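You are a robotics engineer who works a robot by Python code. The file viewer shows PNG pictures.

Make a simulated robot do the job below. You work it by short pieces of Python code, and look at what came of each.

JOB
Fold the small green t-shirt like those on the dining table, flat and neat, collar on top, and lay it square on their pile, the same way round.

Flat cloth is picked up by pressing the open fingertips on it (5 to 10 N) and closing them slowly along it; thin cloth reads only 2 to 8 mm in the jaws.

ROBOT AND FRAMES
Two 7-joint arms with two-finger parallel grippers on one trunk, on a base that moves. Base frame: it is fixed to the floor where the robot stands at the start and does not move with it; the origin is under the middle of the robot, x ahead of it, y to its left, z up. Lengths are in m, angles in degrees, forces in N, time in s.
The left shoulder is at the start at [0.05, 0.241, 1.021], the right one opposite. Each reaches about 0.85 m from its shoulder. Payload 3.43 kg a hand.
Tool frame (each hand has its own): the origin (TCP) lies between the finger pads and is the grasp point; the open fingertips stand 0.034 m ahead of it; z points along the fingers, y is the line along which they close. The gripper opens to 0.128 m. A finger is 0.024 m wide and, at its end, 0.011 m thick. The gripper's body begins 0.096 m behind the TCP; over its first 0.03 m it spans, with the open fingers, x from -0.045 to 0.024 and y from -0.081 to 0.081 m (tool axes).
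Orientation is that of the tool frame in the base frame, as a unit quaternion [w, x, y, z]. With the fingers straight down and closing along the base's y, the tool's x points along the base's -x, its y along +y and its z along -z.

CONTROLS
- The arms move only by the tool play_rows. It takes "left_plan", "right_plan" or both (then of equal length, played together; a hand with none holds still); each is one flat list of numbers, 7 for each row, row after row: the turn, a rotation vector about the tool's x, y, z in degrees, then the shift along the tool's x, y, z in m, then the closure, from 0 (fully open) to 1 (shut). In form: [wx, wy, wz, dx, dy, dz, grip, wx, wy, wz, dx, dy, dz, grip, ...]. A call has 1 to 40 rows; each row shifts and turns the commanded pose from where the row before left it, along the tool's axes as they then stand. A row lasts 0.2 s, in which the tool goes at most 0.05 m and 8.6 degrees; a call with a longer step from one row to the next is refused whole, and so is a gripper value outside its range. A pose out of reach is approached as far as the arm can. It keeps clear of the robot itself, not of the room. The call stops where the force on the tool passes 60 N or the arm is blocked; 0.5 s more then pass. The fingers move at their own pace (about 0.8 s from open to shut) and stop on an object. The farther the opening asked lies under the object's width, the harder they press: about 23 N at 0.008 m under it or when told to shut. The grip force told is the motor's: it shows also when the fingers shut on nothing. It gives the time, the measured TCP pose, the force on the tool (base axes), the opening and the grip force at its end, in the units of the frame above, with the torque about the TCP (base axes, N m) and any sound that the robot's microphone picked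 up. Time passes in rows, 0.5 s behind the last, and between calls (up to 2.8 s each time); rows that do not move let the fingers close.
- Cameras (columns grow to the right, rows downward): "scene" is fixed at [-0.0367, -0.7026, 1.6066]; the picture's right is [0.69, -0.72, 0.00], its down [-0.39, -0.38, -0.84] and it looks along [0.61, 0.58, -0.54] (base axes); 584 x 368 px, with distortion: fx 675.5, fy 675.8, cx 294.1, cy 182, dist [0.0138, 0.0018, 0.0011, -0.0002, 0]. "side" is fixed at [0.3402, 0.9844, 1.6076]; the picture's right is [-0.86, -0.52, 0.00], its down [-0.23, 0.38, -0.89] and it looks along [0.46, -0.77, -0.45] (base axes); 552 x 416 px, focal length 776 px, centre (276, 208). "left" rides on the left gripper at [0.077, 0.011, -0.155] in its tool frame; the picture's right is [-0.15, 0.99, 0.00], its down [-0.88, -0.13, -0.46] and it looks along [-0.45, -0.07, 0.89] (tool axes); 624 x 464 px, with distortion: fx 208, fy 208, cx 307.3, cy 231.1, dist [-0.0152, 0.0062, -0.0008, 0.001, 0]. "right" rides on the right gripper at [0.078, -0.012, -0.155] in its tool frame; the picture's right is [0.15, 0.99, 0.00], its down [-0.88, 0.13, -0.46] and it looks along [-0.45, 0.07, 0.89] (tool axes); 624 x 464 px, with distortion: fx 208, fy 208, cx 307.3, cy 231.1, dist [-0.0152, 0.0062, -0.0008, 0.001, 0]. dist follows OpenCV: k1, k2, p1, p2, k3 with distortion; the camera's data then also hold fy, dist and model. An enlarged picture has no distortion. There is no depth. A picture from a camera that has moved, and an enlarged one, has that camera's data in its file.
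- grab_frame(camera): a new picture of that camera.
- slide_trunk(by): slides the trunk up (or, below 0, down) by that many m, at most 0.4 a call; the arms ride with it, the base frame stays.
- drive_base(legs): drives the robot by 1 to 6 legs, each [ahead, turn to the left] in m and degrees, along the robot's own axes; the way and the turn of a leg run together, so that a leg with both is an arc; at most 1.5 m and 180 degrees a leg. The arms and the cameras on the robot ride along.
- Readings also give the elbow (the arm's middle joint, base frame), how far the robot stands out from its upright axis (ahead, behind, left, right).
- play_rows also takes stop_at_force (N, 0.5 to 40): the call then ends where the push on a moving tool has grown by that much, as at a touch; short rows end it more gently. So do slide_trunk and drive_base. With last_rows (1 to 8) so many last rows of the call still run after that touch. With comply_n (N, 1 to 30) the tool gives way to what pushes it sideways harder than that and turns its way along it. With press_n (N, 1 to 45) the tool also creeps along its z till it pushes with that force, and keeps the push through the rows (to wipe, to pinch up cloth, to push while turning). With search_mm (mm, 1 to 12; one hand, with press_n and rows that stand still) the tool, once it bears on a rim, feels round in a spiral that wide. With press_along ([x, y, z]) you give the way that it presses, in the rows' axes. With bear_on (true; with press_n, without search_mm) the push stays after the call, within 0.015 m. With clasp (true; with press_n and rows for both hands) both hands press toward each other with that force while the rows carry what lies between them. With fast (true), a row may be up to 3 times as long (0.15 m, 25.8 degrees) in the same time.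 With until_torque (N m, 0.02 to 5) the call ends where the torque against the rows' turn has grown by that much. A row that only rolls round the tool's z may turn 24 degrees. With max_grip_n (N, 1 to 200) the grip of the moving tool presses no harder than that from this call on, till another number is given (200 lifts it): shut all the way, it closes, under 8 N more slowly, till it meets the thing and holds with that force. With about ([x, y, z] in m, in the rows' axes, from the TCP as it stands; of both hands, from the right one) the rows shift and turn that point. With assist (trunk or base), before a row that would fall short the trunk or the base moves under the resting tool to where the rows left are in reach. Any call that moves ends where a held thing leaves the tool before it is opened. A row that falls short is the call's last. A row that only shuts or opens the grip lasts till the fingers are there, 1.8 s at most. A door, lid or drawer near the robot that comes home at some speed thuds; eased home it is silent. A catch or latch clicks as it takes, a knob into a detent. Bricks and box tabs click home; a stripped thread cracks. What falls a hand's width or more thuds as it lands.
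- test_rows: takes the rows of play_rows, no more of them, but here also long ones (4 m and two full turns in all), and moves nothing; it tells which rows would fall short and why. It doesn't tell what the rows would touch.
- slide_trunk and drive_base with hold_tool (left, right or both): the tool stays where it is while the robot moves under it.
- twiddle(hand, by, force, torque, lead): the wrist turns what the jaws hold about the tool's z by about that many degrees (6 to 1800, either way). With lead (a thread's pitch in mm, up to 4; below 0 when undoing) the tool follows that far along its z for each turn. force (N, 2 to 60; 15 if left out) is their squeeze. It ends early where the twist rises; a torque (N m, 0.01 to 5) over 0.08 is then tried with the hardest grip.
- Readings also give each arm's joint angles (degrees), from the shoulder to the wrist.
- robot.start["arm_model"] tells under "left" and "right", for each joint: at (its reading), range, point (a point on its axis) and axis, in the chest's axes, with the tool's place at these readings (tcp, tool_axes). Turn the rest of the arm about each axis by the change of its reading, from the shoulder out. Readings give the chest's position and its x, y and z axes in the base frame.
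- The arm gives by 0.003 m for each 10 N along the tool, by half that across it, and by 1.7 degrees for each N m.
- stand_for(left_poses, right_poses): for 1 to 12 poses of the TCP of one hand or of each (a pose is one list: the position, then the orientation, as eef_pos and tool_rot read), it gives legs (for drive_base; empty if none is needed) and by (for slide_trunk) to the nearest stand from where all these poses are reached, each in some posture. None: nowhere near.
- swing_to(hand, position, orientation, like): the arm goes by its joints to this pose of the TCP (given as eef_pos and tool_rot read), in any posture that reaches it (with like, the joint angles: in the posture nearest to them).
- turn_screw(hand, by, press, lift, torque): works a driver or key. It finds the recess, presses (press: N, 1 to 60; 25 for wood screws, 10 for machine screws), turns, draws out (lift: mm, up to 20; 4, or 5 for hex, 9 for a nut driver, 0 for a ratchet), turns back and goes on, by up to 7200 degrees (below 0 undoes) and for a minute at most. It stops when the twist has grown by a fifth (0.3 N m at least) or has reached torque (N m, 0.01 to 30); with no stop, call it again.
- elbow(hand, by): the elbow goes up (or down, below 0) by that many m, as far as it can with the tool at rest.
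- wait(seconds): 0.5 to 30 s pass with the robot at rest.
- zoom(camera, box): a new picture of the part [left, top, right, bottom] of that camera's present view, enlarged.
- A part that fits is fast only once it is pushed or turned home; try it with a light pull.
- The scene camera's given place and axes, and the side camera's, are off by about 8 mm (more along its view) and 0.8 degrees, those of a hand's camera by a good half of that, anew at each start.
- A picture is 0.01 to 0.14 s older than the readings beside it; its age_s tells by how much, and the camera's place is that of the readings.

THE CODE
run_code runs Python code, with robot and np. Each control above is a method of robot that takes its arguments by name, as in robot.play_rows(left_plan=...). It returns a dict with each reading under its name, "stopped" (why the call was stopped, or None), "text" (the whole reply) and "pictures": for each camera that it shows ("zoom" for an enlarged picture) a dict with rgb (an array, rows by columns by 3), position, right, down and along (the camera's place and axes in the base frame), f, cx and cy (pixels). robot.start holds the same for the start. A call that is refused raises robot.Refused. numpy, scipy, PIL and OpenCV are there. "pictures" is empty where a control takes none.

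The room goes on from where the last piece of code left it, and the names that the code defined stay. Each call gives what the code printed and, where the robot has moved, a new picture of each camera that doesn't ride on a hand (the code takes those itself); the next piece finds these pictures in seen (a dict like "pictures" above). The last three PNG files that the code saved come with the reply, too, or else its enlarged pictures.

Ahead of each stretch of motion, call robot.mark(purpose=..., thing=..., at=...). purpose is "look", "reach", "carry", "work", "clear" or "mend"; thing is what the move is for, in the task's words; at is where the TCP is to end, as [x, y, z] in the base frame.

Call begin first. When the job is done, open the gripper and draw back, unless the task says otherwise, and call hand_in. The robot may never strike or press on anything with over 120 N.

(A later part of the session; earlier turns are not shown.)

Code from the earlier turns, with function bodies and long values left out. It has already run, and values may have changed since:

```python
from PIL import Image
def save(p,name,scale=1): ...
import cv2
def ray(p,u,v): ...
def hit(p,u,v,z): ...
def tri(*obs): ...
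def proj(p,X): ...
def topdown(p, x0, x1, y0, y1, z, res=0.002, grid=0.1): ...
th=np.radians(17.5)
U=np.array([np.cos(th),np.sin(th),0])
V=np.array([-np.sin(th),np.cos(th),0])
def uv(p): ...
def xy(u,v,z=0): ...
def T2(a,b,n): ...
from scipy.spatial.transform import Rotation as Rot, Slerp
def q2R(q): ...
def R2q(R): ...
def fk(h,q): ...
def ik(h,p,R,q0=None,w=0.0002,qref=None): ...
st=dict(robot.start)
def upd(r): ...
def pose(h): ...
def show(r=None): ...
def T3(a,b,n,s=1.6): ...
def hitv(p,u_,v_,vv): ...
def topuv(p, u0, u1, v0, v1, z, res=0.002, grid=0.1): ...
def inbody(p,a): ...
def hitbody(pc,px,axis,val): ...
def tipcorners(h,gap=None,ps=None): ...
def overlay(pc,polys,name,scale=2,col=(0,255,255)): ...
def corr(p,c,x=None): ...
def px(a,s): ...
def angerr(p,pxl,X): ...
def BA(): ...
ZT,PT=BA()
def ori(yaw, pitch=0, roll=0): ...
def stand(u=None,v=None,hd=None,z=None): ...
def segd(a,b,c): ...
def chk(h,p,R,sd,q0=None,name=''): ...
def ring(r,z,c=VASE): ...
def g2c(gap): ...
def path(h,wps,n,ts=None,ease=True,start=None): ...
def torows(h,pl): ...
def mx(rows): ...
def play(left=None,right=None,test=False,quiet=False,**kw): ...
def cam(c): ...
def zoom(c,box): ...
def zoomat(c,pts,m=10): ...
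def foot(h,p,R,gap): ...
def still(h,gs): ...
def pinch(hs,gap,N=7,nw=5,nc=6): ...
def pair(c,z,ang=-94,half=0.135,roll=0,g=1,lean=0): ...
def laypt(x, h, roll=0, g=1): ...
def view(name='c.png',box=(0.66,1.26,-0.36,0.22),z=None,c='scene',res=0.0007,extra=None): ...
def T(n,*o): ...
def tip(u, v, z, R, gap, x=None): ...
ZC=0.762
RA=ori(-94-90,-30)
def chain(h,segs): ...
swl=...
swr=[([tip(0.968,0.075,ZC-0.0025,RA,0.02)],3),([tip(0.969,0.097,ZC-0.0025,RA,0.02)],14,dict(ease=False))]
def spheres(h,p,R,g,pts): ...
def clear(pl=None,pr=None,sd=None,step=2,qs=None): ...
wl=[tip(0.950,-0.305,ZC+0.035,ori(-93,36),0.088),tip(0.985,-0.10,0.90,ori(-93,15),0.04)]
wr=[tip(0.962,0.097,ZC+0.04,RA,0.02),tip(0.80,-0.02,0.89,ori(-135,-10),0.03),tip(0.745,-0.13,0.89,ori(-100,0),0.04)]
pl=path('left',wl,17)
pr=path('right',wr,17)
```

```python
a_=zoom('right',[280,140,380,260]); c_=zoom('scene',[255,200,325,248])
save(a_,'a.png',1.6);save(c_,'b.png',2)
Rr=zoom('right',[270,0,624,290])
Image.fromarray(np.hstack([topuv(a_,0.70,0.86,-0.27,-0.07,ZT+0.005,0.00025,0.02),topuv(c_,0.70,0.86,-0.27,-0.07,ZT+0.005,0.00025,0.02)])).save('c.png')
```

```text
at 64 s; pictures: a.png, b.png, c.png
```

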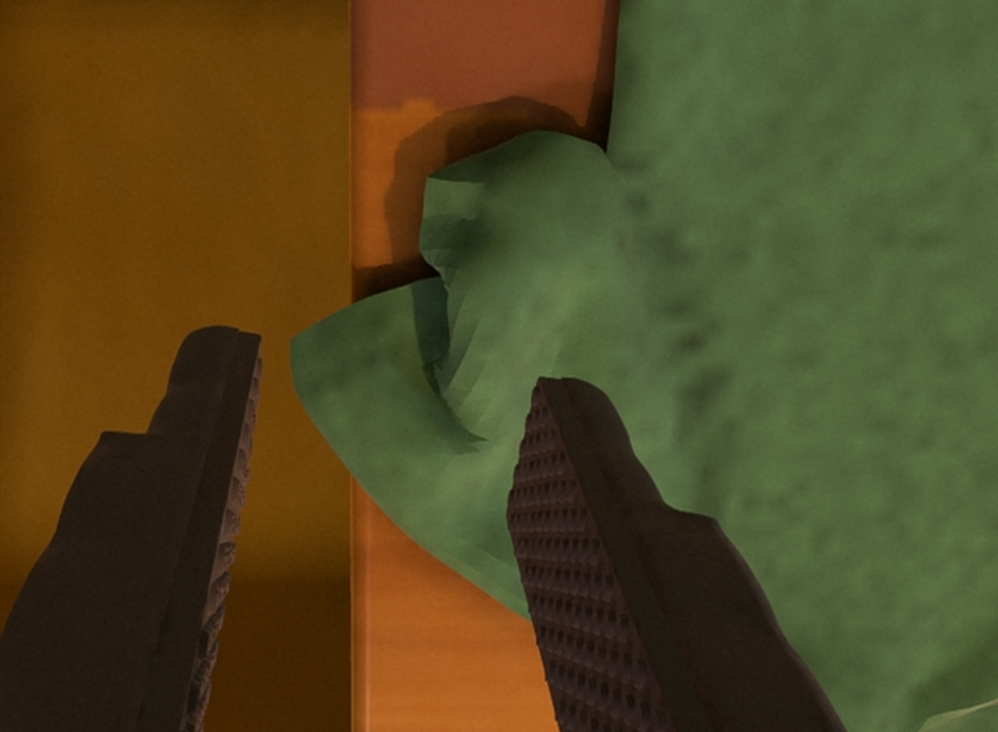

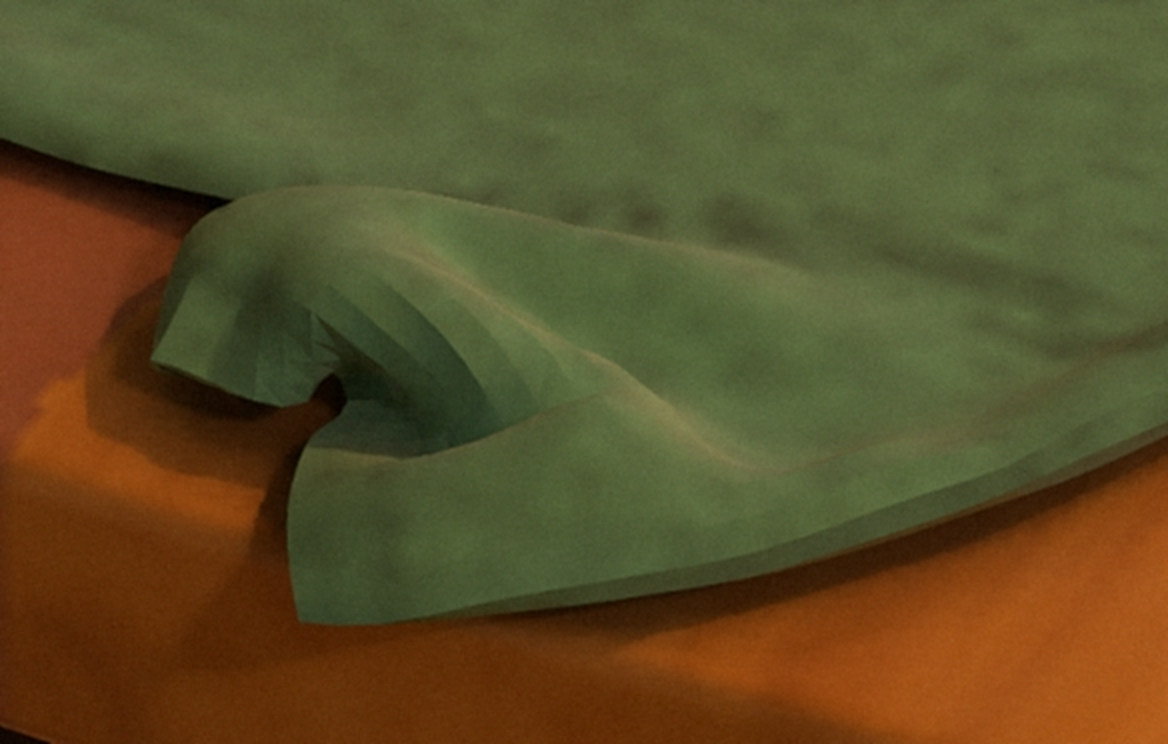

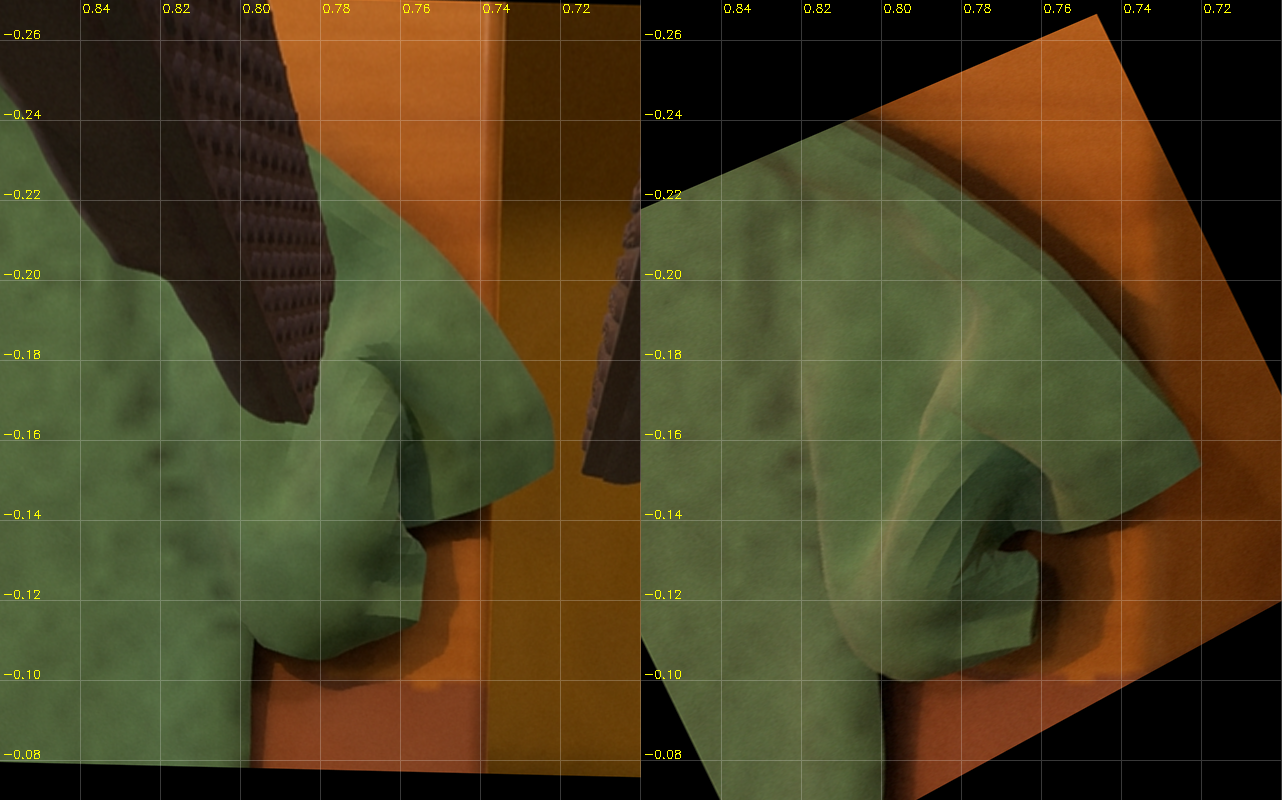

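```python
# true outline from the first, flat state (s from the hem, t sideways)
H0=(uv(PT['hem_far'])[:2]+uv(PT['hem_near'])[:2])/2; C0=(uv(PT['col_far'])[:2]+uv(PT['col_near'])[:2])/2
e0=(C0-H0)/np.linalg.norm(C0-H0); n0=np.array([e0[1],-e0[0]])
for n_,p in dict(pit=(1.193,-0.363),low=(1.234,-0.376),up=(1.278,-0.283),sh=(1.153,-0.221),neck=(1.0615,-0.191),pit2=(0.862,-0.398),low2=(0.826,-0.419),up2=(0.762,-0.333)).items():
    print(n_,round((p-H0)@e0,3),round((p-H0)@n0,3))
OUT=[(0,0.166),(0.262,0.167),(0.247,0.206),(0.335,0.26),(0.407,0.141),(0.44,0.065),(0.448,0.055),(0.433,0.0)]
OUT=OUT+[(s,-t) for s,t in OUT[-2::-1]]
SH=dict(H=np.array([0.975,0.147]),ang=-93.2)
def sp(s,t):
    a=np.radians(SH['ang']); return SH['H']+s*np.array([np.cos(a),np.sin(a)])+t*np.array([-np.sin(a),np.cos(a)])
def drawuv(im,box,res,pts,col=(0,255,255),closed=True):
    w=np.array([[(box[1]-p[0])/res,(p[1]-box[2])/res] for p in pts])
    cv2.polylines(im,[np.round(w*8).astype(np.int32)],closed,col,1,cv2.LINE_AA,3); return im
box=(0.68,1.26,-0.33,0.19);res=0.0007
Lc=cam('left'); 
ims=[drawuv(topuv(p,*box,ZT+0.005,res,0.05),box,res,[sp(*o) for o in OUT]) for p in(Lc,cam('right'))]
Image.fromarray(np.hstack(ims)).save('a.png')
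save(zoom('left',[330,130,520,270]),'b.png',1.6); save(zoom('scene',[320,130,395,180]),'c.png',2)
```

```text
pit 0.263 0.167
low 0.245 0.206
up 0.333 0.26
sh 0.408 0.142
neck 0.448 0.054
pit2 0.263 -0.166
low2 0.246 -0.204
up2 0.339 -0.259
at 64 s; pictures: a.png, b.png, c.png
```

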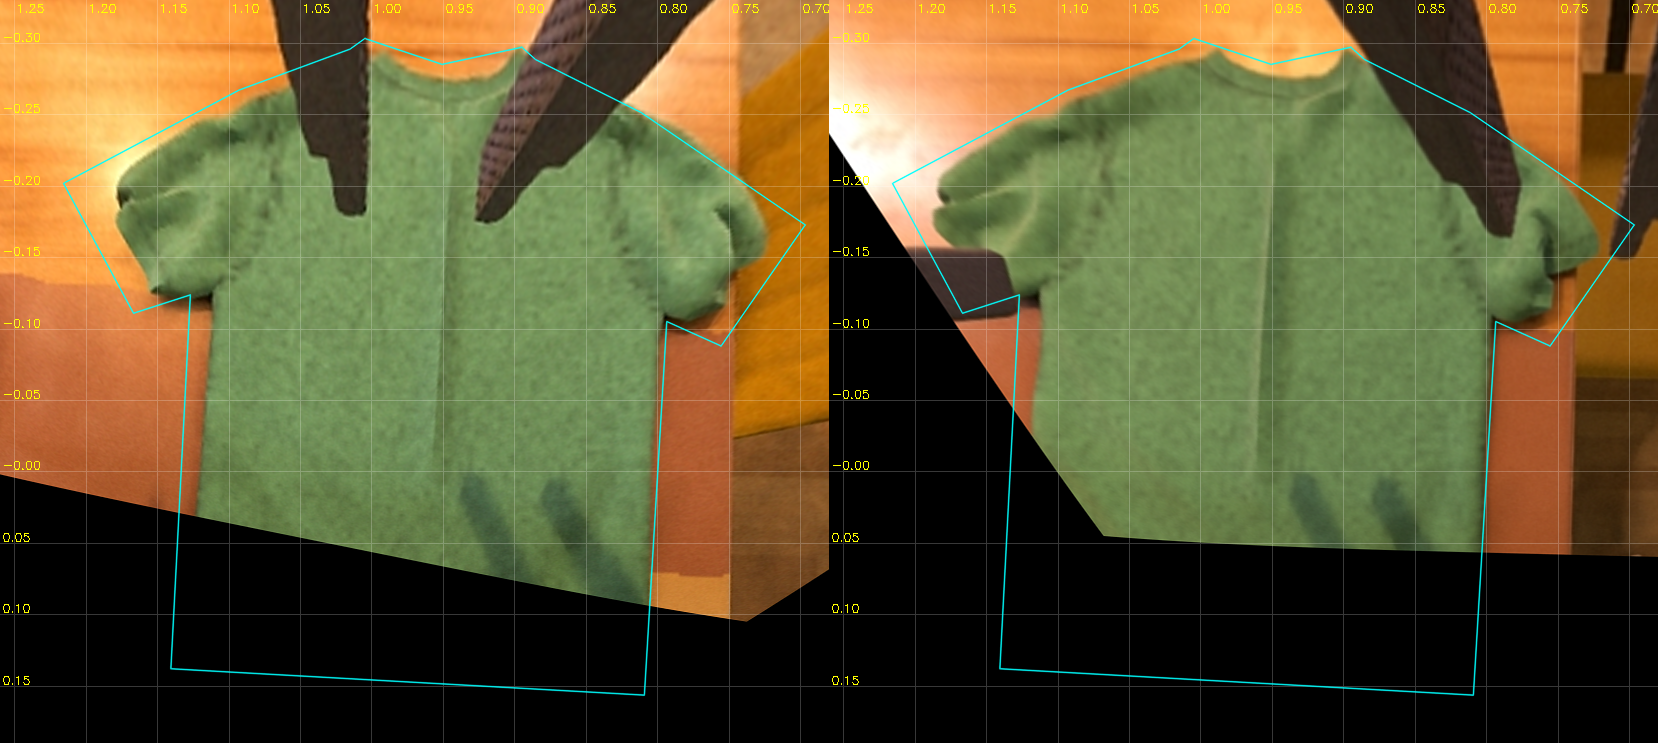

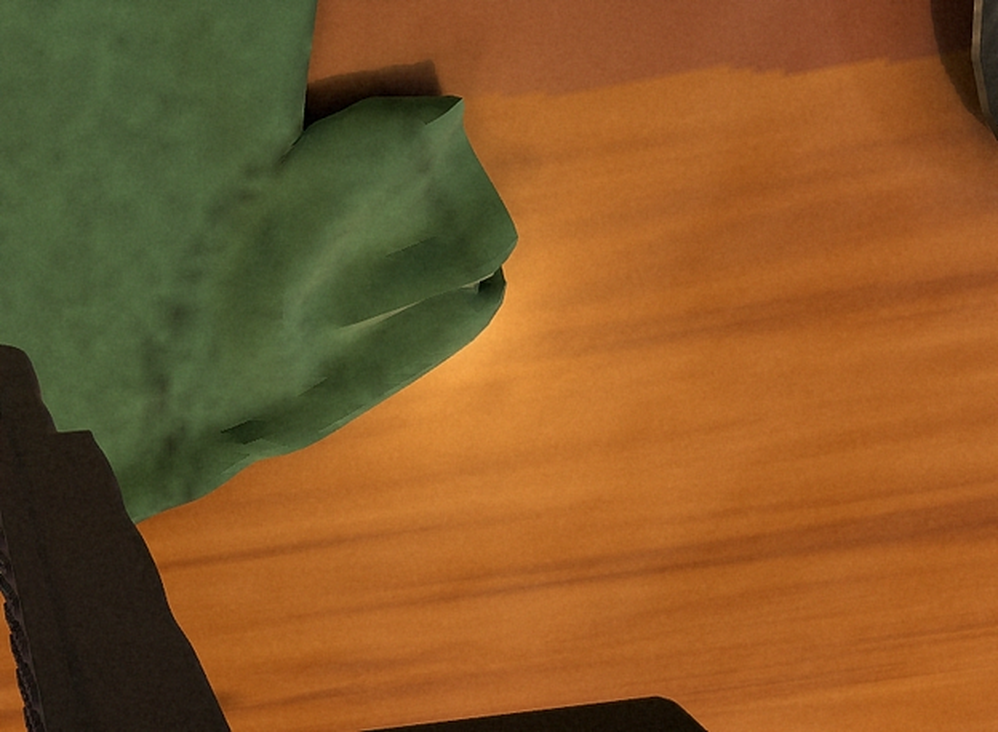

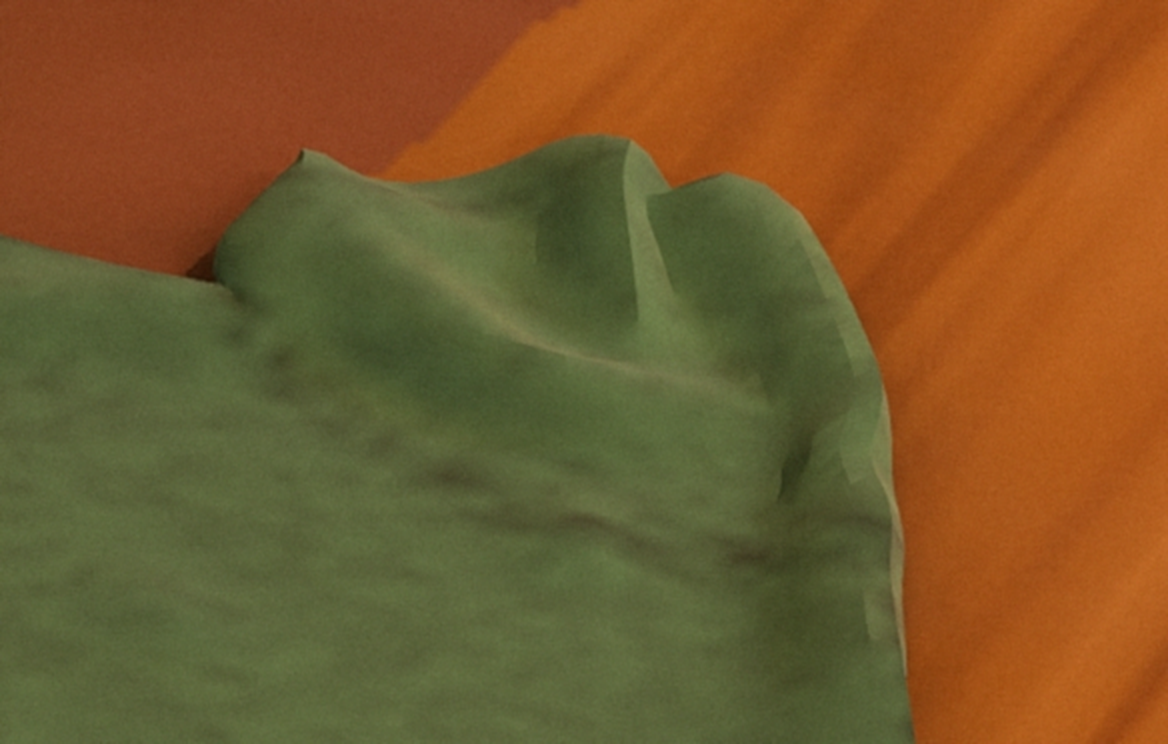

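```python
def dirv(hd): a=np.radians(hd)+th; return np.array([np.cos(a),np.sin(a),0])
def slant(hd,tilt,up=+1):
    # fingers point toward room heading hd, tilted from the vertical; tool y (times up) is the upper finger
    z=dirv(hd)*np.sin(np.radians(tilt))+np.array([0,0,-np.cos(np.radians(tilt))])
    y=up*(dirv(hd)*np.cos(np.radians(tilt))+np.array([0,0,np.sin(np.radians(tilt))]))
    return np.array([np.cross(y,z),y,z]).T
def attip(F,R,g): return (np.array(F)-R[:,2]*0.034,R,g)
def rotax(axis,deg): return Rot.from_rotvec(np.array(axis)*np.radians(deg)).as_matrix()
SH=dict(H=np.array([0.974,0.145]),ang=-93.4)
def sp3(s,t,h): return xy(*sp(s,t),ZT+h)
def arc(s,t0,tf,phi,h0,h1,k=1.0):
    r=t0-tf; a=np.radians(phi)
    return sp3(s,tf+r*np.cos(a),h0+(h1-h0)*phi/180+k*abs(r)*np.sin(a))
Rc=slant(-30,55); print(Rc.T@np.c_[U,V,[0,0,1]])
Rend=ori(-93.4,25,-3)
for adv in(0,0.03,0.045):
    sd=stand(0.7767+0.178*adv,0.4259-0.984*adv,-79.7,1.10)
    pr_=[attip(arc(0.34,-0.236,-0.089,f,0.008,0.016),Slerp([0,180],Rot.from_matrix([Rc,Rend]))(f).as_matrix(),1) for f in np.linspace(0,180,10)]
    pl_=[attip(arc(0.037,-0.133,-0.089,f,0.004,0.016),ori(-93.4,0,-25*f/180),1) for f in np.linspace(0,180,10)]
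    clear(pl_,pr_,sd,1)
    print((sd[1]@(pl_[0][0]-sd[0])))
```

```text
[[ 0.5     0.866  -0.    ]
 [ 0.4967 -0.2868  0.8192]
 [ 0.7094 -0.4096 -0.5736]]
{'arms': (np.float64(0.061), 9, (24, 25)), 'obs': (np.float64(0.119), 5, 'left', 34), 'ik': (np.float64(0.0232), 9, 'right')} {'left': array([  89.,   52., -105.,  123.,  -84.,   56., -128.]), 'right': array([  80.,  -20.,  -90.,   34., -123.,   71., -108.])}
[ 0.3161  0.0059 -0.3035]
{'arms': (np.float64(0.061), 9, (24, 25)), 'obs': (np.float64(0.093), 5, 'left', 34), 'ik': (np.float64(0.0149), 9, 'right')} {'left': array([  89.,   54., -106.,  129.,  -88.,   55., -123.]), 'right': array([  80.,  -20.,  -90.,   39., -124.,   76., -104.])}
[ 0.2861  0.0059 -0.3035]
{'arms': (np.float64(0.061), 9, (24, 25)), 'obs': (np.float64(0.081), 5, 'left', 34), 'ik': (np.float64(0.0113), 9, 'right')} {'left': array([  89.,   55., -107.,  132.,  -90.,   55., -120.]), 'right': array([  80.,  -20.,  -90.,   41., -124.,   78., -102.])}
[ 0.2711  0.006  -0.3035]
at 64 s; pictures: none, as the robot has not moved
```

```python
for hd,adv in((-70,0),(-66,0),(-66,0.02),(-62,0)):
  for roll in(-3,-12):
    Rend=ori(-93.4,25,roll)
    sd=stand(0.7767+0.4*adv,0.4259-0.91*adv,hd,1.10)
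    pr_=[attip(arc(0.34,-0.236,-0.089,f,0.008,0.016),Slerp([0,180],Rot.from_matrix([Rc,Rend]))(f).as_matrix(),1) for f in np.linspace(0,180,10)]
    pl_=[attip(arc(0.037,-0.133,-0.089,f,0.004,0.016),ori(-93.4,0,-25*f/180),1) for f in np.linspace(0,180,10)]
    print(hd,adv,roll,end=' '); clear(pl_,pr_,sd,1)
print(ori(-93.4,0,-25)[:,2]@np.c_[U,V])
```

```text
-70 0 -3 {'arms': (np.float64(0.061), 9, (24, 25)), 'obs': (np.float64(0.122), 9, 'right', 23), 'ik': (np.float64(0.0001), 9, 'right')} {'left': array([  87.,   38., -102.,  114.,  -81.,   59., -133.]), 'right': array([  86.,  -20., -112.,   23.,  -97.,   72., -109.])}
-70 0 -12 {'arms': (np.float64(0.064), 9, (28, 30)), 'obs': (np.float64(0.103), 9, 'right', 23), 'ik': (np.float64(0.0141), 9, 'right')} {'left': array([  87.,   38., -102.,  114.,  -81.,   59., -133.]), 'right': array([  81.,  -20.,  -91.,   24., -123.,   80., -112.])}
-66 0 -3 {'arms': (np.float64(0.061), 9, (24, 25)), 'obs': (np.float64(0.122), 9, 'right', 23), 'ik': (np.float64(0.0001), 0, 'right')} {'left': array([  86.,   33., -101.,  110.,  -79.,   60., -136.]), 'right': array([  89.,  -10., -112.,   38.,  -99.,   73., -100.])}
-66 0 -12 {'arms': (np.float64(0.059), 9, (28, 30)), 'obs': (np.float64(0.103), 9, 'right', 23), 'ik': (np.float64(0.0054), 9, 'right')} {'left': array([  86.,   33., -101.,  110.,  -79.,   60., -136.]), 'right': array([  82.,  -20.,  -95.,   18., -118.,   81., -113.])}
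-66 0.02 -3 {'arms': (np.float64(0.061), 9, (24, 25)), 'obs': (np.float64(0.122), 9, 'right', 23), 'ik': (np.float64(0.0001), 0, 'right')} {'left': array([  86.,   34., -101.,  114.,  -82.,   59., -132.]), 'right': array([  91.,   -6., -113.,   49., -100.,   73.,  -94.])}
-66 0.02 -12 {'arms': (np.float64(0.067), 9, (28, 30)), 'obs': (np.float64(0.103), 9, 'right', 23), 'ik': (np.float64(0.0001), 9, 'right')} {'left': array([  86.,   34., -101.,  114.,  -82.,   59., -132.]), 'right': array([  86.,  -19., -115.,   25.,  -98.,   80., -108.])}
-62 0 -3 {'arms': (np.float64(0.061), 9, (24, 25)), 'obs': (np.float64(0.122), 9, 'right', 23), 'ik': (np.float64(0.0002), 0, 'right')} {'left': array([  86.,   28., -100.,  106.,  -78.,   62., -139.]), 'right': array([  91.,   -1., -113.,   48., -100.,   73.,  -95.])}
-62 0 -12 {'arms': (np.float64(0.066), 9, (28, 30)), 'obs': (np.float64(0.103), 9, 'right', 23), 'ik': (np.float64(0.0002), 0, 'right')} {'left': array([  86.,   28., -100.,  106.,  -78.,   62., -139.]), 'right': array([  86.,  -15., -114.,   24.,  -98.,   80., -108.])}
[-0.4219  0.0251]
at 64 s; pictures: none, as the robot has not moved
```

```python
RS=ori(-93,15)
Rc0=slant(-48,55)
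segl=[([tip(0.957,-0.15,ZC+0.03,RS,0.05),tip(0.956,-0.155,ZC-0.0015,RS,0.05)],7),([tip(0.956,-0.155,ZC-0.0015,RS,0.05)],1),([tip(0.956,-0.155,ZC-0.0015,RS,0.078)],4,dict(ease=False)),([tip(0.956,-0.155,ZC-0.0015,RS,0.078)],1),
      ([tip(0.956,-0.152,ZC+0.03,RS,0.078),tip(0.93,-0.06,ZC+0.085,ori(-93,9),0.055)],6)]
pl=chain('left',segl)
pr=path('right',[attip(xy(0.685,-0.125,0.83),Rc0,g2c(0.07))],len(pl))
play(pl,pr,test=True); clear(pl,pr)
robot.mark(purpose='mend',thing='green t-shirt',at=list(pl[7][0]))
r=play(pl,pr)
save(cam('right'),'a.png',1.6)
save(zoom('scene',[160,80,440,260]),'b.png',2); Z=view()
```

```text
[(1.6, 0.0302), (4.4, 0.0071)] every row is in reach
{'arms': (np.float64(0.079), 2, (15, 22)), 'obs': (np.float64(0.119), 12, 'left', 34), 'ik': (np.float64(0.0), 18, 'right')} {'left': array([ 104.,   22., -105.,   93.,  -85.,   75., -123.]), 'right': array([  75.,   73.,  -98.,  125., -149.,   29.,  -37.])}
t 68.6 stopped None base [0.6127, 0.6398, -62.2] uv [0.7767 0.4259] chest z 1.1014 out [0.56, 0.28, 0.4, 0.6]
  left tcp uv [ 0.9304 -0.0547  0.8823] F [1.5, 0.0, 0.5] gap 0.0551 gf 0.1 elb uv [1.1603 0.1584 1.199 ] q [110.7, 19.6, -114.5, 93.3, -78.5, 67.6, -124.5]
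  right tcp uv [ 0.6667 -0.1058  0.8497] F [2.7, -1.5, -1.3] gap 0.0709 gf 0.0 elb uv [0.284  0.1726 1.076 ] q [79.1, 72.3, -102.2, 124.9, -149.6, 28.2, -36.3]
at 69 s; pictures: scene, side, a.png, b.png, c.png
```

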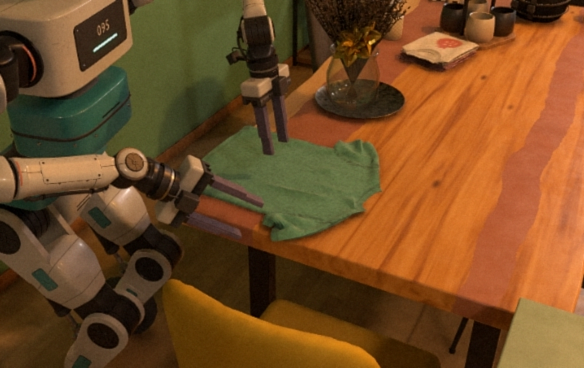

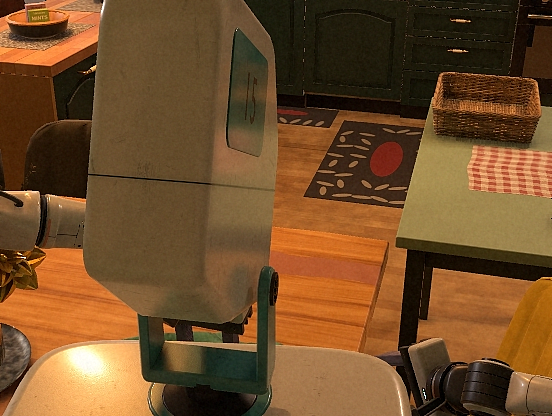

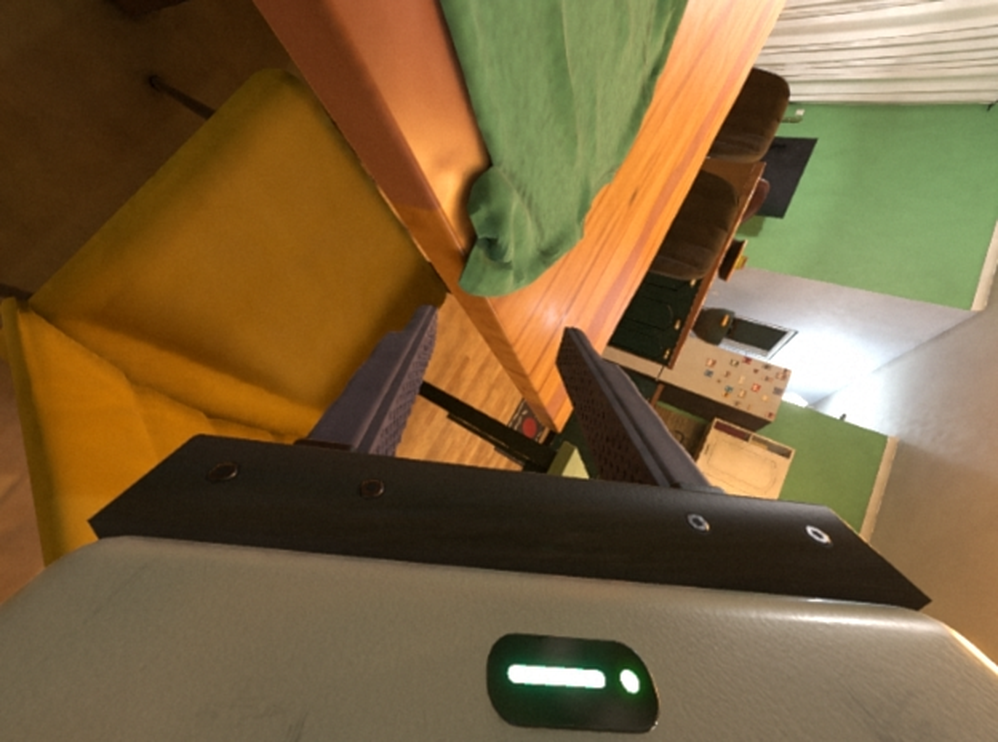

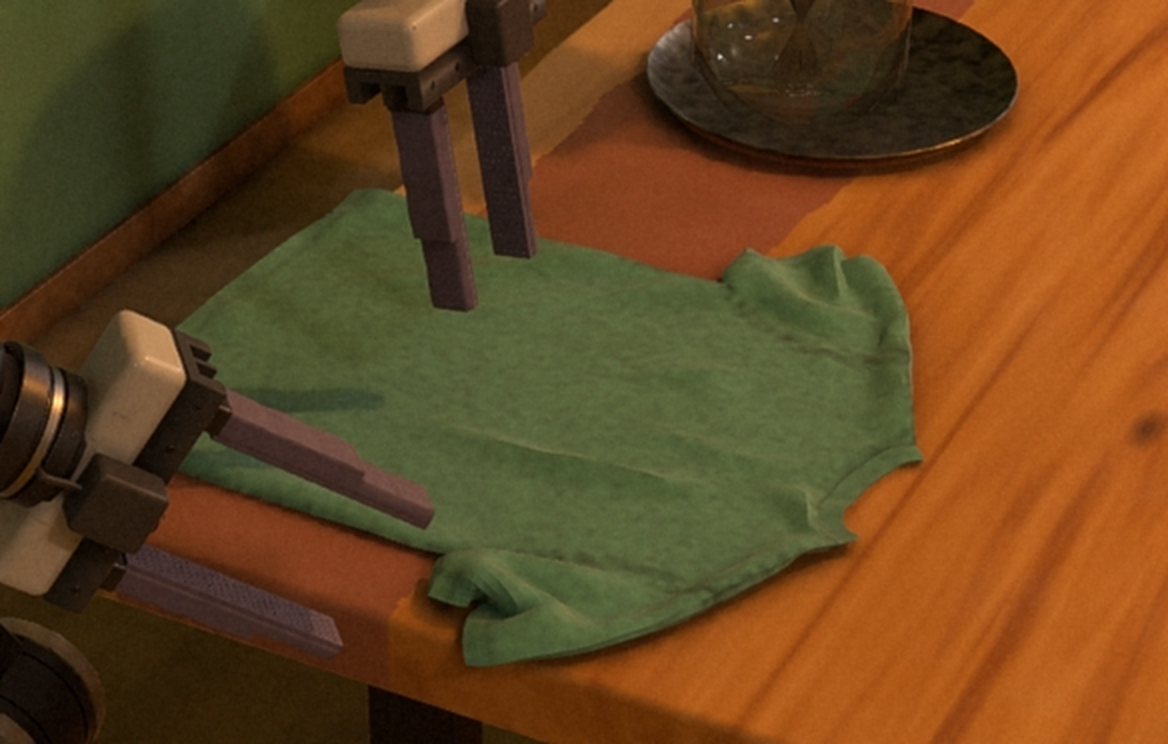

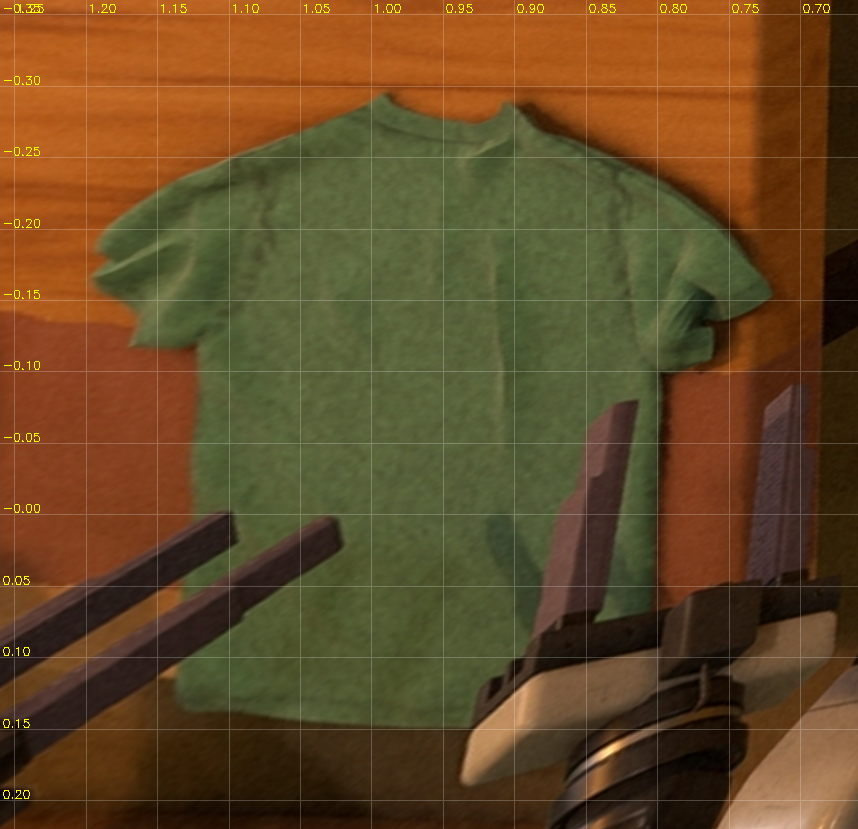

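```python
robot.mark(purpose='reach',thing='green t-shirt',at=list(pose('right')[0]))
r=robot.drive_base(legs=[[0.0,17.5]],hold_tool='both'); show(r)
a_=zoom('right',[270,90,370,200]); c_=zoom('scene',[255,200,325,248])
save(a_,'a.png',1.6);save(c_,'b.png',2)
Lc=cam('left'); Image.fromarray(topuv(Lc,0.74,1.16,-0.05,0.2,ZT+0.004,0.0005,0.02)).save('c.png')
```

```text
t 71.9 stopped None base [0.6106, 0.6367, -44.6] uv [0.7738 0.4236] chest z 1.1018 out [0.54, 0.28, 0.3, 0.61]
  left tcp uv [ 0.9305 -0.0554  0.8823] F [0.7, 0.6, 1.4] gap 0.0551 gf 0.2 elb uv [1.1149 0.2105 1.177 ] q [105.4, -4.7, -109.1, 70.7, -74.4, 70.4, -138.7]
  right tcp uv [ 0.6671 -0.1056  0.8494] F [2.2, 1.0, -1.5] gap 0.0709 gf 0.1 elb uv [0.2939 0.1674 1.104 ] q [79.5, 102.5, -110.0, 136.6, -164.1, 24.4, -26.0]
at 72 s; pictures: scene, side, a.png, b.png, c.png
```

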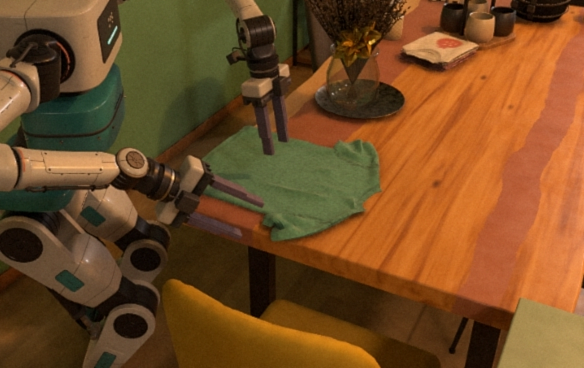

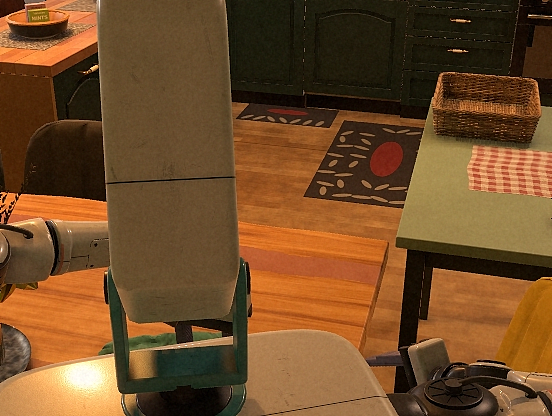

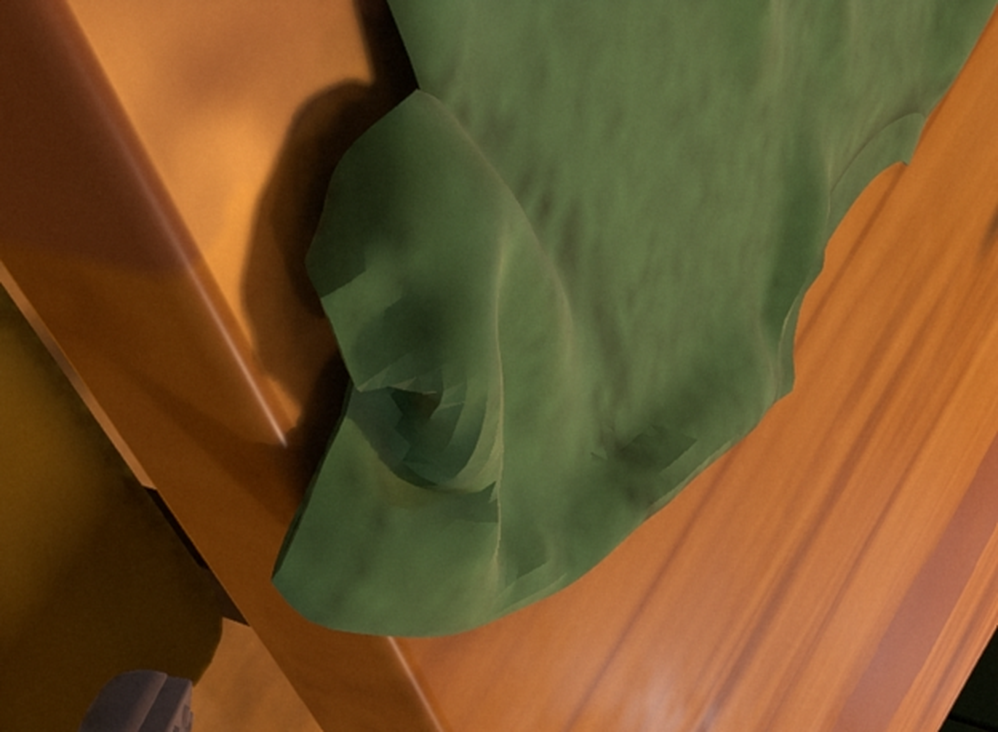

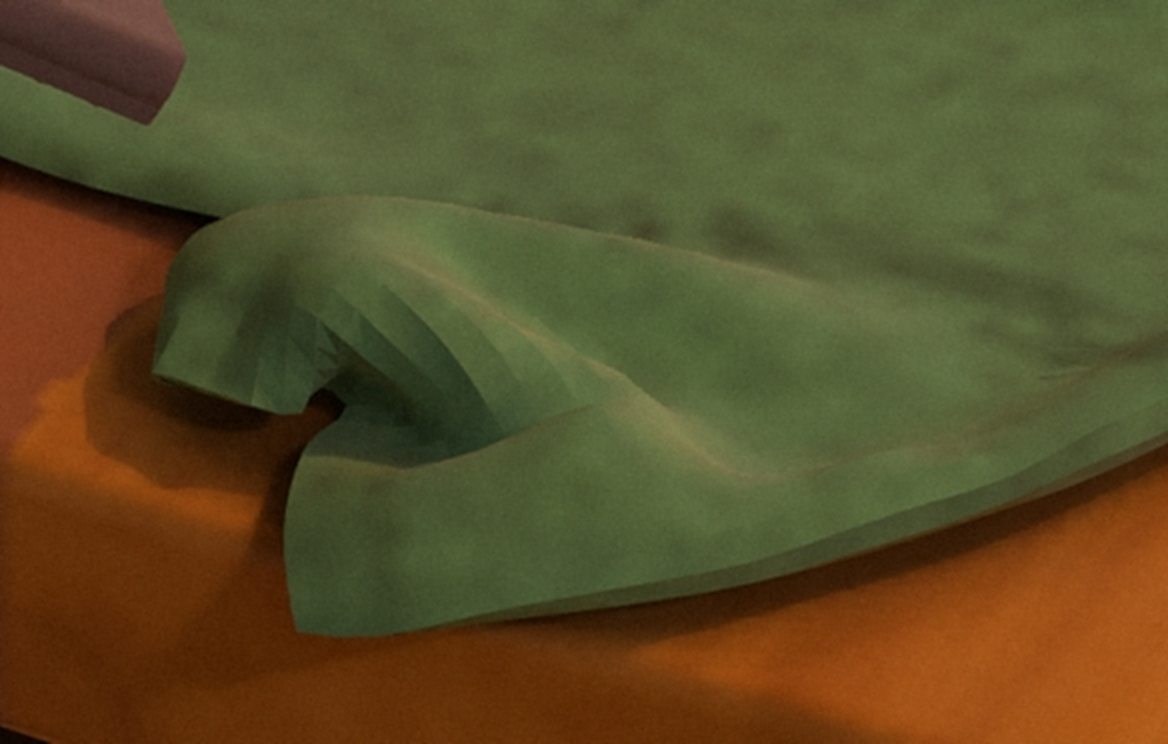

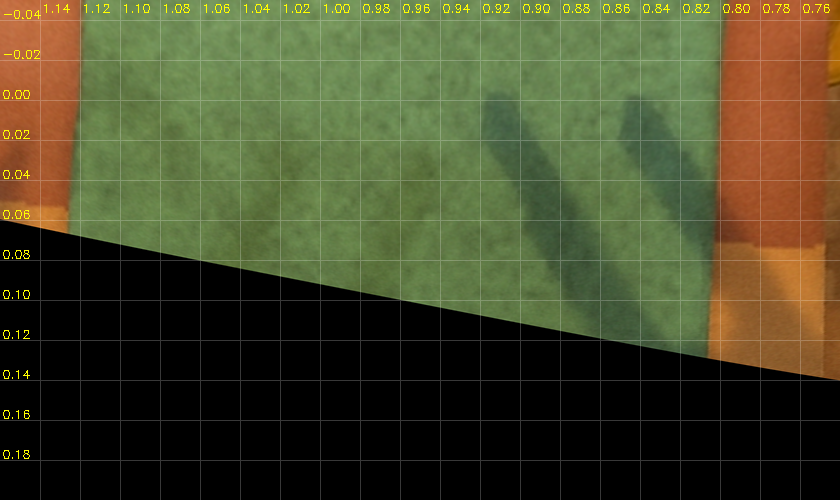

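```python
T('tip',(a_,(273,579),1.6),(c_,(298,630),2))
T('low tip',(a_,(322,296),1.6),(c_,(154,373),2))
T('band corner',(a_,(347,417),1.6),(c_,(303,455),2))
T('crease',(a_,(497,483),1.6),(c_,(603,403),2))
T('armpit',(a_,(418,90),1.6),(c_,(221,217),2))
for q in[(285,440),(400,650),(190,300)]: print('edge',uv(hit(a_,*px(q,1.6),ZT-0.001)))
print(st['right_joint angles'])
```

```text
tip [ 0.721  -0.153   0.7611] h 0.003 [0.0, 0.0]
low tip [ 0.7521 -0.1153  0.7703] h 0.012 [0.0, 0.0]
band corner [ 0.7484 -0.1397  0.7669] h 0.008 [0.0001, 0.0001]
crease [ 0.7663 -0.1759  0.776 ] h 0.018 [0.0005, 0.0005]
armpit [ 0.7869 -0.1074  0.7712] h 0.013 [0.0001, 0.0001]
edge [ 0.7409 -0.1399  0.7575]
edge [ 0.7395 -0.2054  0.7575]
edge [ 0.7385 -0.1055  0.7575]
[79.5, 102.5, -110.0, 136.6, -164.1, 24.4, -26.0]
at 72 s; pictures: none, as the robot has not moved
```

```python
def upper(u,v,z,R,gap,up=+1):
    # pose with the upper finger's pad edge at (u,v,z)
    return (xy(u,v,z)-R@np.array([0,up*gap/2,0.034]),R,g2c(gap))
RH=ori(-93.4)
hov_r=[upper(0.735,-0.155,0.83,slant(-38,45),0.07),upper(0.754,-0.168,0.785,slant(-35,38),0.07)]
hov_l=[tip(0.86,0.07,ZC+0.07,ori(-93.4,3),0.04),tip(0.825,0.117,ZC+0.018,RH,0.028)]
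pl=path('left',hov_l,9);pr=path('right',hov_r,9)
clampseg=[([upper(0.754,-0.168,ZC-0.001,slant(-35,38),0.07)],2),([upper(0.742,-0.175,ZC-0.001,slant(-35,42),0.07)],3),([upper(0.739,-0.176,ZC+0.001,slant(-35,56),0.06)],3),([upper(0.733,-0.176,ZC+0.007,slant(-35,58),0.003)],6)]
play(pl,pr,test=True); play(right=chain('right',[(hov_r,9)]+clampseg),test=True); clear(pl,pr)
robot.mark(purpose='reach',thing='green t-shirt',at=list(pr[-1][0]))
r=play(pl,pr)
tL=foot('left',xy(0.825,0.117,ZT+0.037),RH,0.028)
overlay(zoomat('left',np.vstack(tL),70),tL,'a.png',1.5)
save(zoom('right',[240,130,390,270]),'b.png',1.5); save(zoom('scene',[160,150,330,270]),'c.png',2)
```

```text
[(1.2, 0.0296), (3.0, 0.0145)] every row is in reach
[(5.7, 0.0145)] every row is in reach
{'arms': (np.float64(0.103), 6, (14, 25)), 'obs': (np.float64(0.207), 8, 'left', 34), 'ik': (np.float64(0.0), 8, 'right')} {'left': array([ 100.,   -9., -107.,   99.,  -83.,   70., -106.]), 'right': array([  87.,   82., -112.,  118., -117.,   32.,  -69.])}
t 75.0 stopped None base [0.6106, 0.6367, -44.6] uv [0.7738 0.4236] chest z 1.1022 out [0.53, 0.28, 0.3, 0.61]
  left tcp uv [0.825  0.1175 0.8138] F [1.5, 0.1, 1.8] gap 0.0272 gf 0.1 elb uv [1.0847 0.2011 1.176 ] q [105.6, -10.5, -111.3, 99.4, -77.2, 64.3, -107.4]
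  right tcp uv [ 0.7146 -0.14    0.7904] F [1.9, -0.6, -1.6] gap 0.0709 gf 0.0 elb uv [0.3454 0.0746 1.081 ] q [70.8, 82.3, -94.7, 118.2, -116.7, 33.6, -70.3]
at 75 s; pictures: scene, side, a.png, b.png, c.png
```

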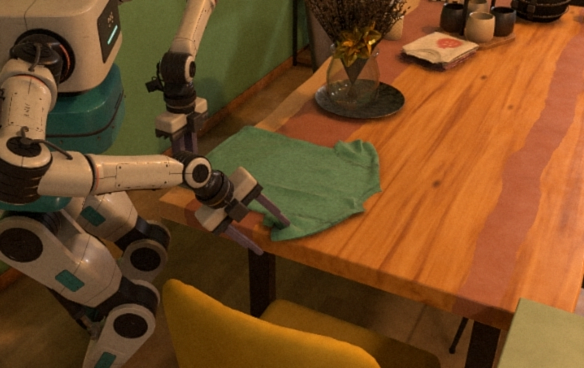

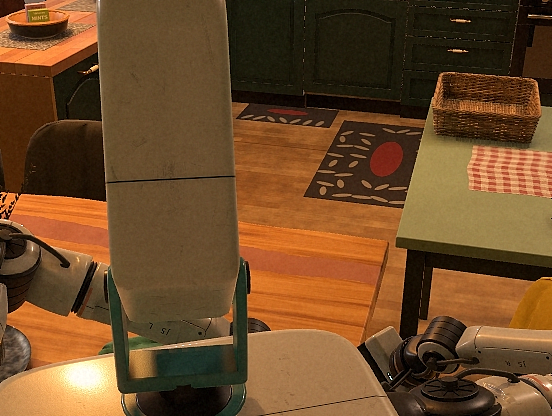

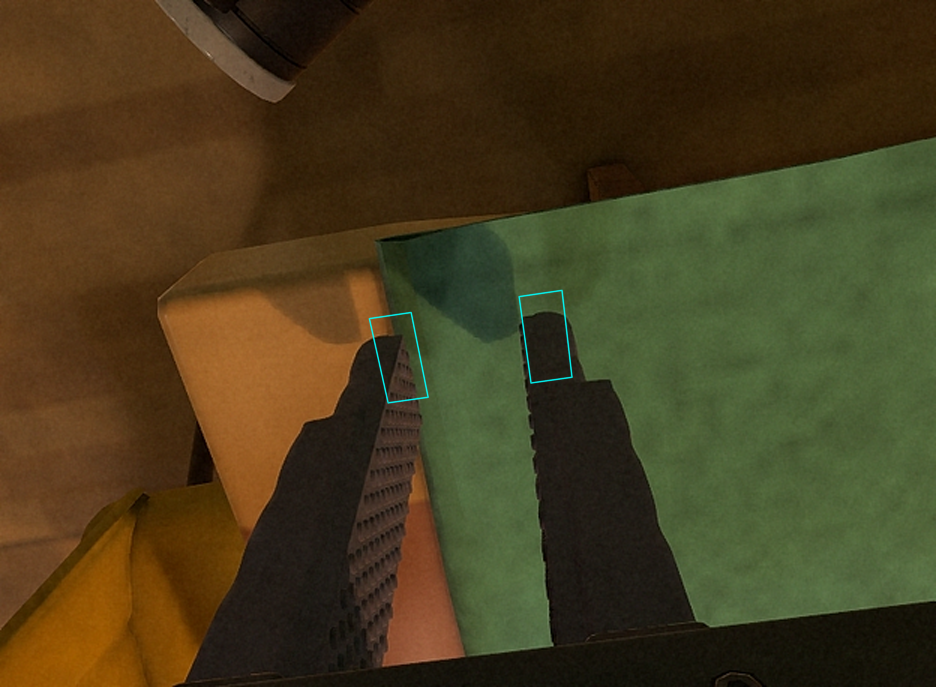

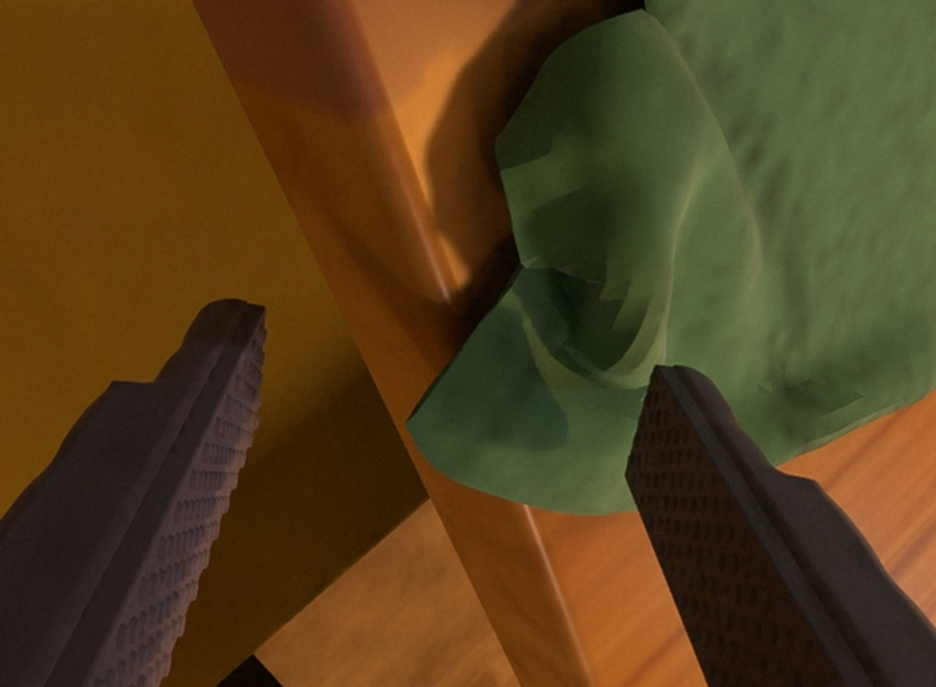

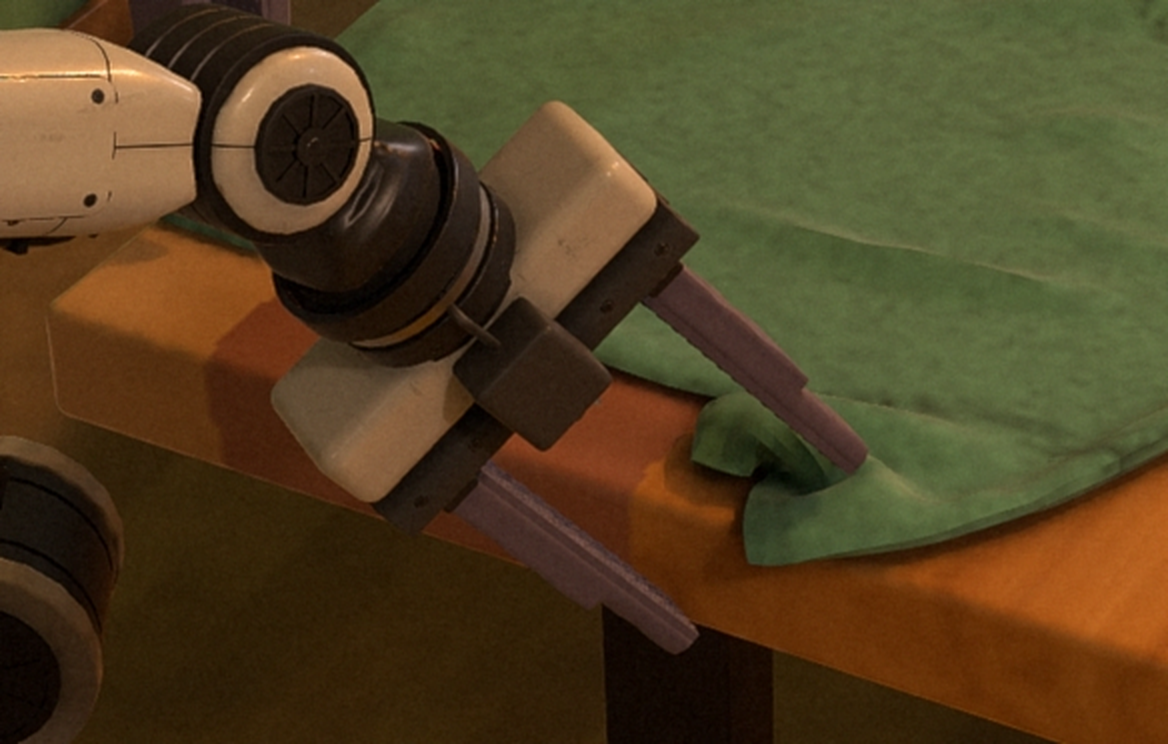

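```python
clampseg=[([upper(0.752,-0.175,ZC-0.001,slant(-35,38),0.07)],3),([upper(0.741,-0.186,ZC-0.001,slant(-35,43),0.07)],4),([upper(0.739,-0.187,ZC,slant(-35,56),0.062)],3)]
pr=chain('right',clampseg)
pl=path('left',[tip(0.8255,0.118,ZC+0.008,RH,0.028)],len(pr))
robot.mark(purpose='reach',thing='green t-shirt',at=list(pr[-1][0]))
r=play(pl,pr)
save(zoom('right',[240,130,390,270]),'b.png',1.5); save(zoom('scene',[220,180,330,270]),'c.png',2)
```

```text
t 78.3 stopped None base [0.6106, 0.6367, -44.6] uv [0.7738 0.4236] chest z 1.1022 out [0.53, 0.28, 0.3, 0.61]
  left tcp uv [0.8254 0.1181 0.8049] F [2.0, 0.5, 1.8] gap 0.0272 gf 0.1 elb uv [1.0831 0.1995 1.171 ] q [104.7, -10.9, -112.3, 99.2, -78.1, 63.5, -107.0]
  right tcp uv [ 0.7014 -0.1601  0.7554] F [1.1, -1.4, -1.1] gap 0.0627 gf 0.7 elb uv [0.3334 0.0962 1.05  ] q [22.0, 82.0, -59.4, 109.5, -165.1, 4.5, -34.7]
at 78 s; pictures: scene, side, b.png, c.png
```

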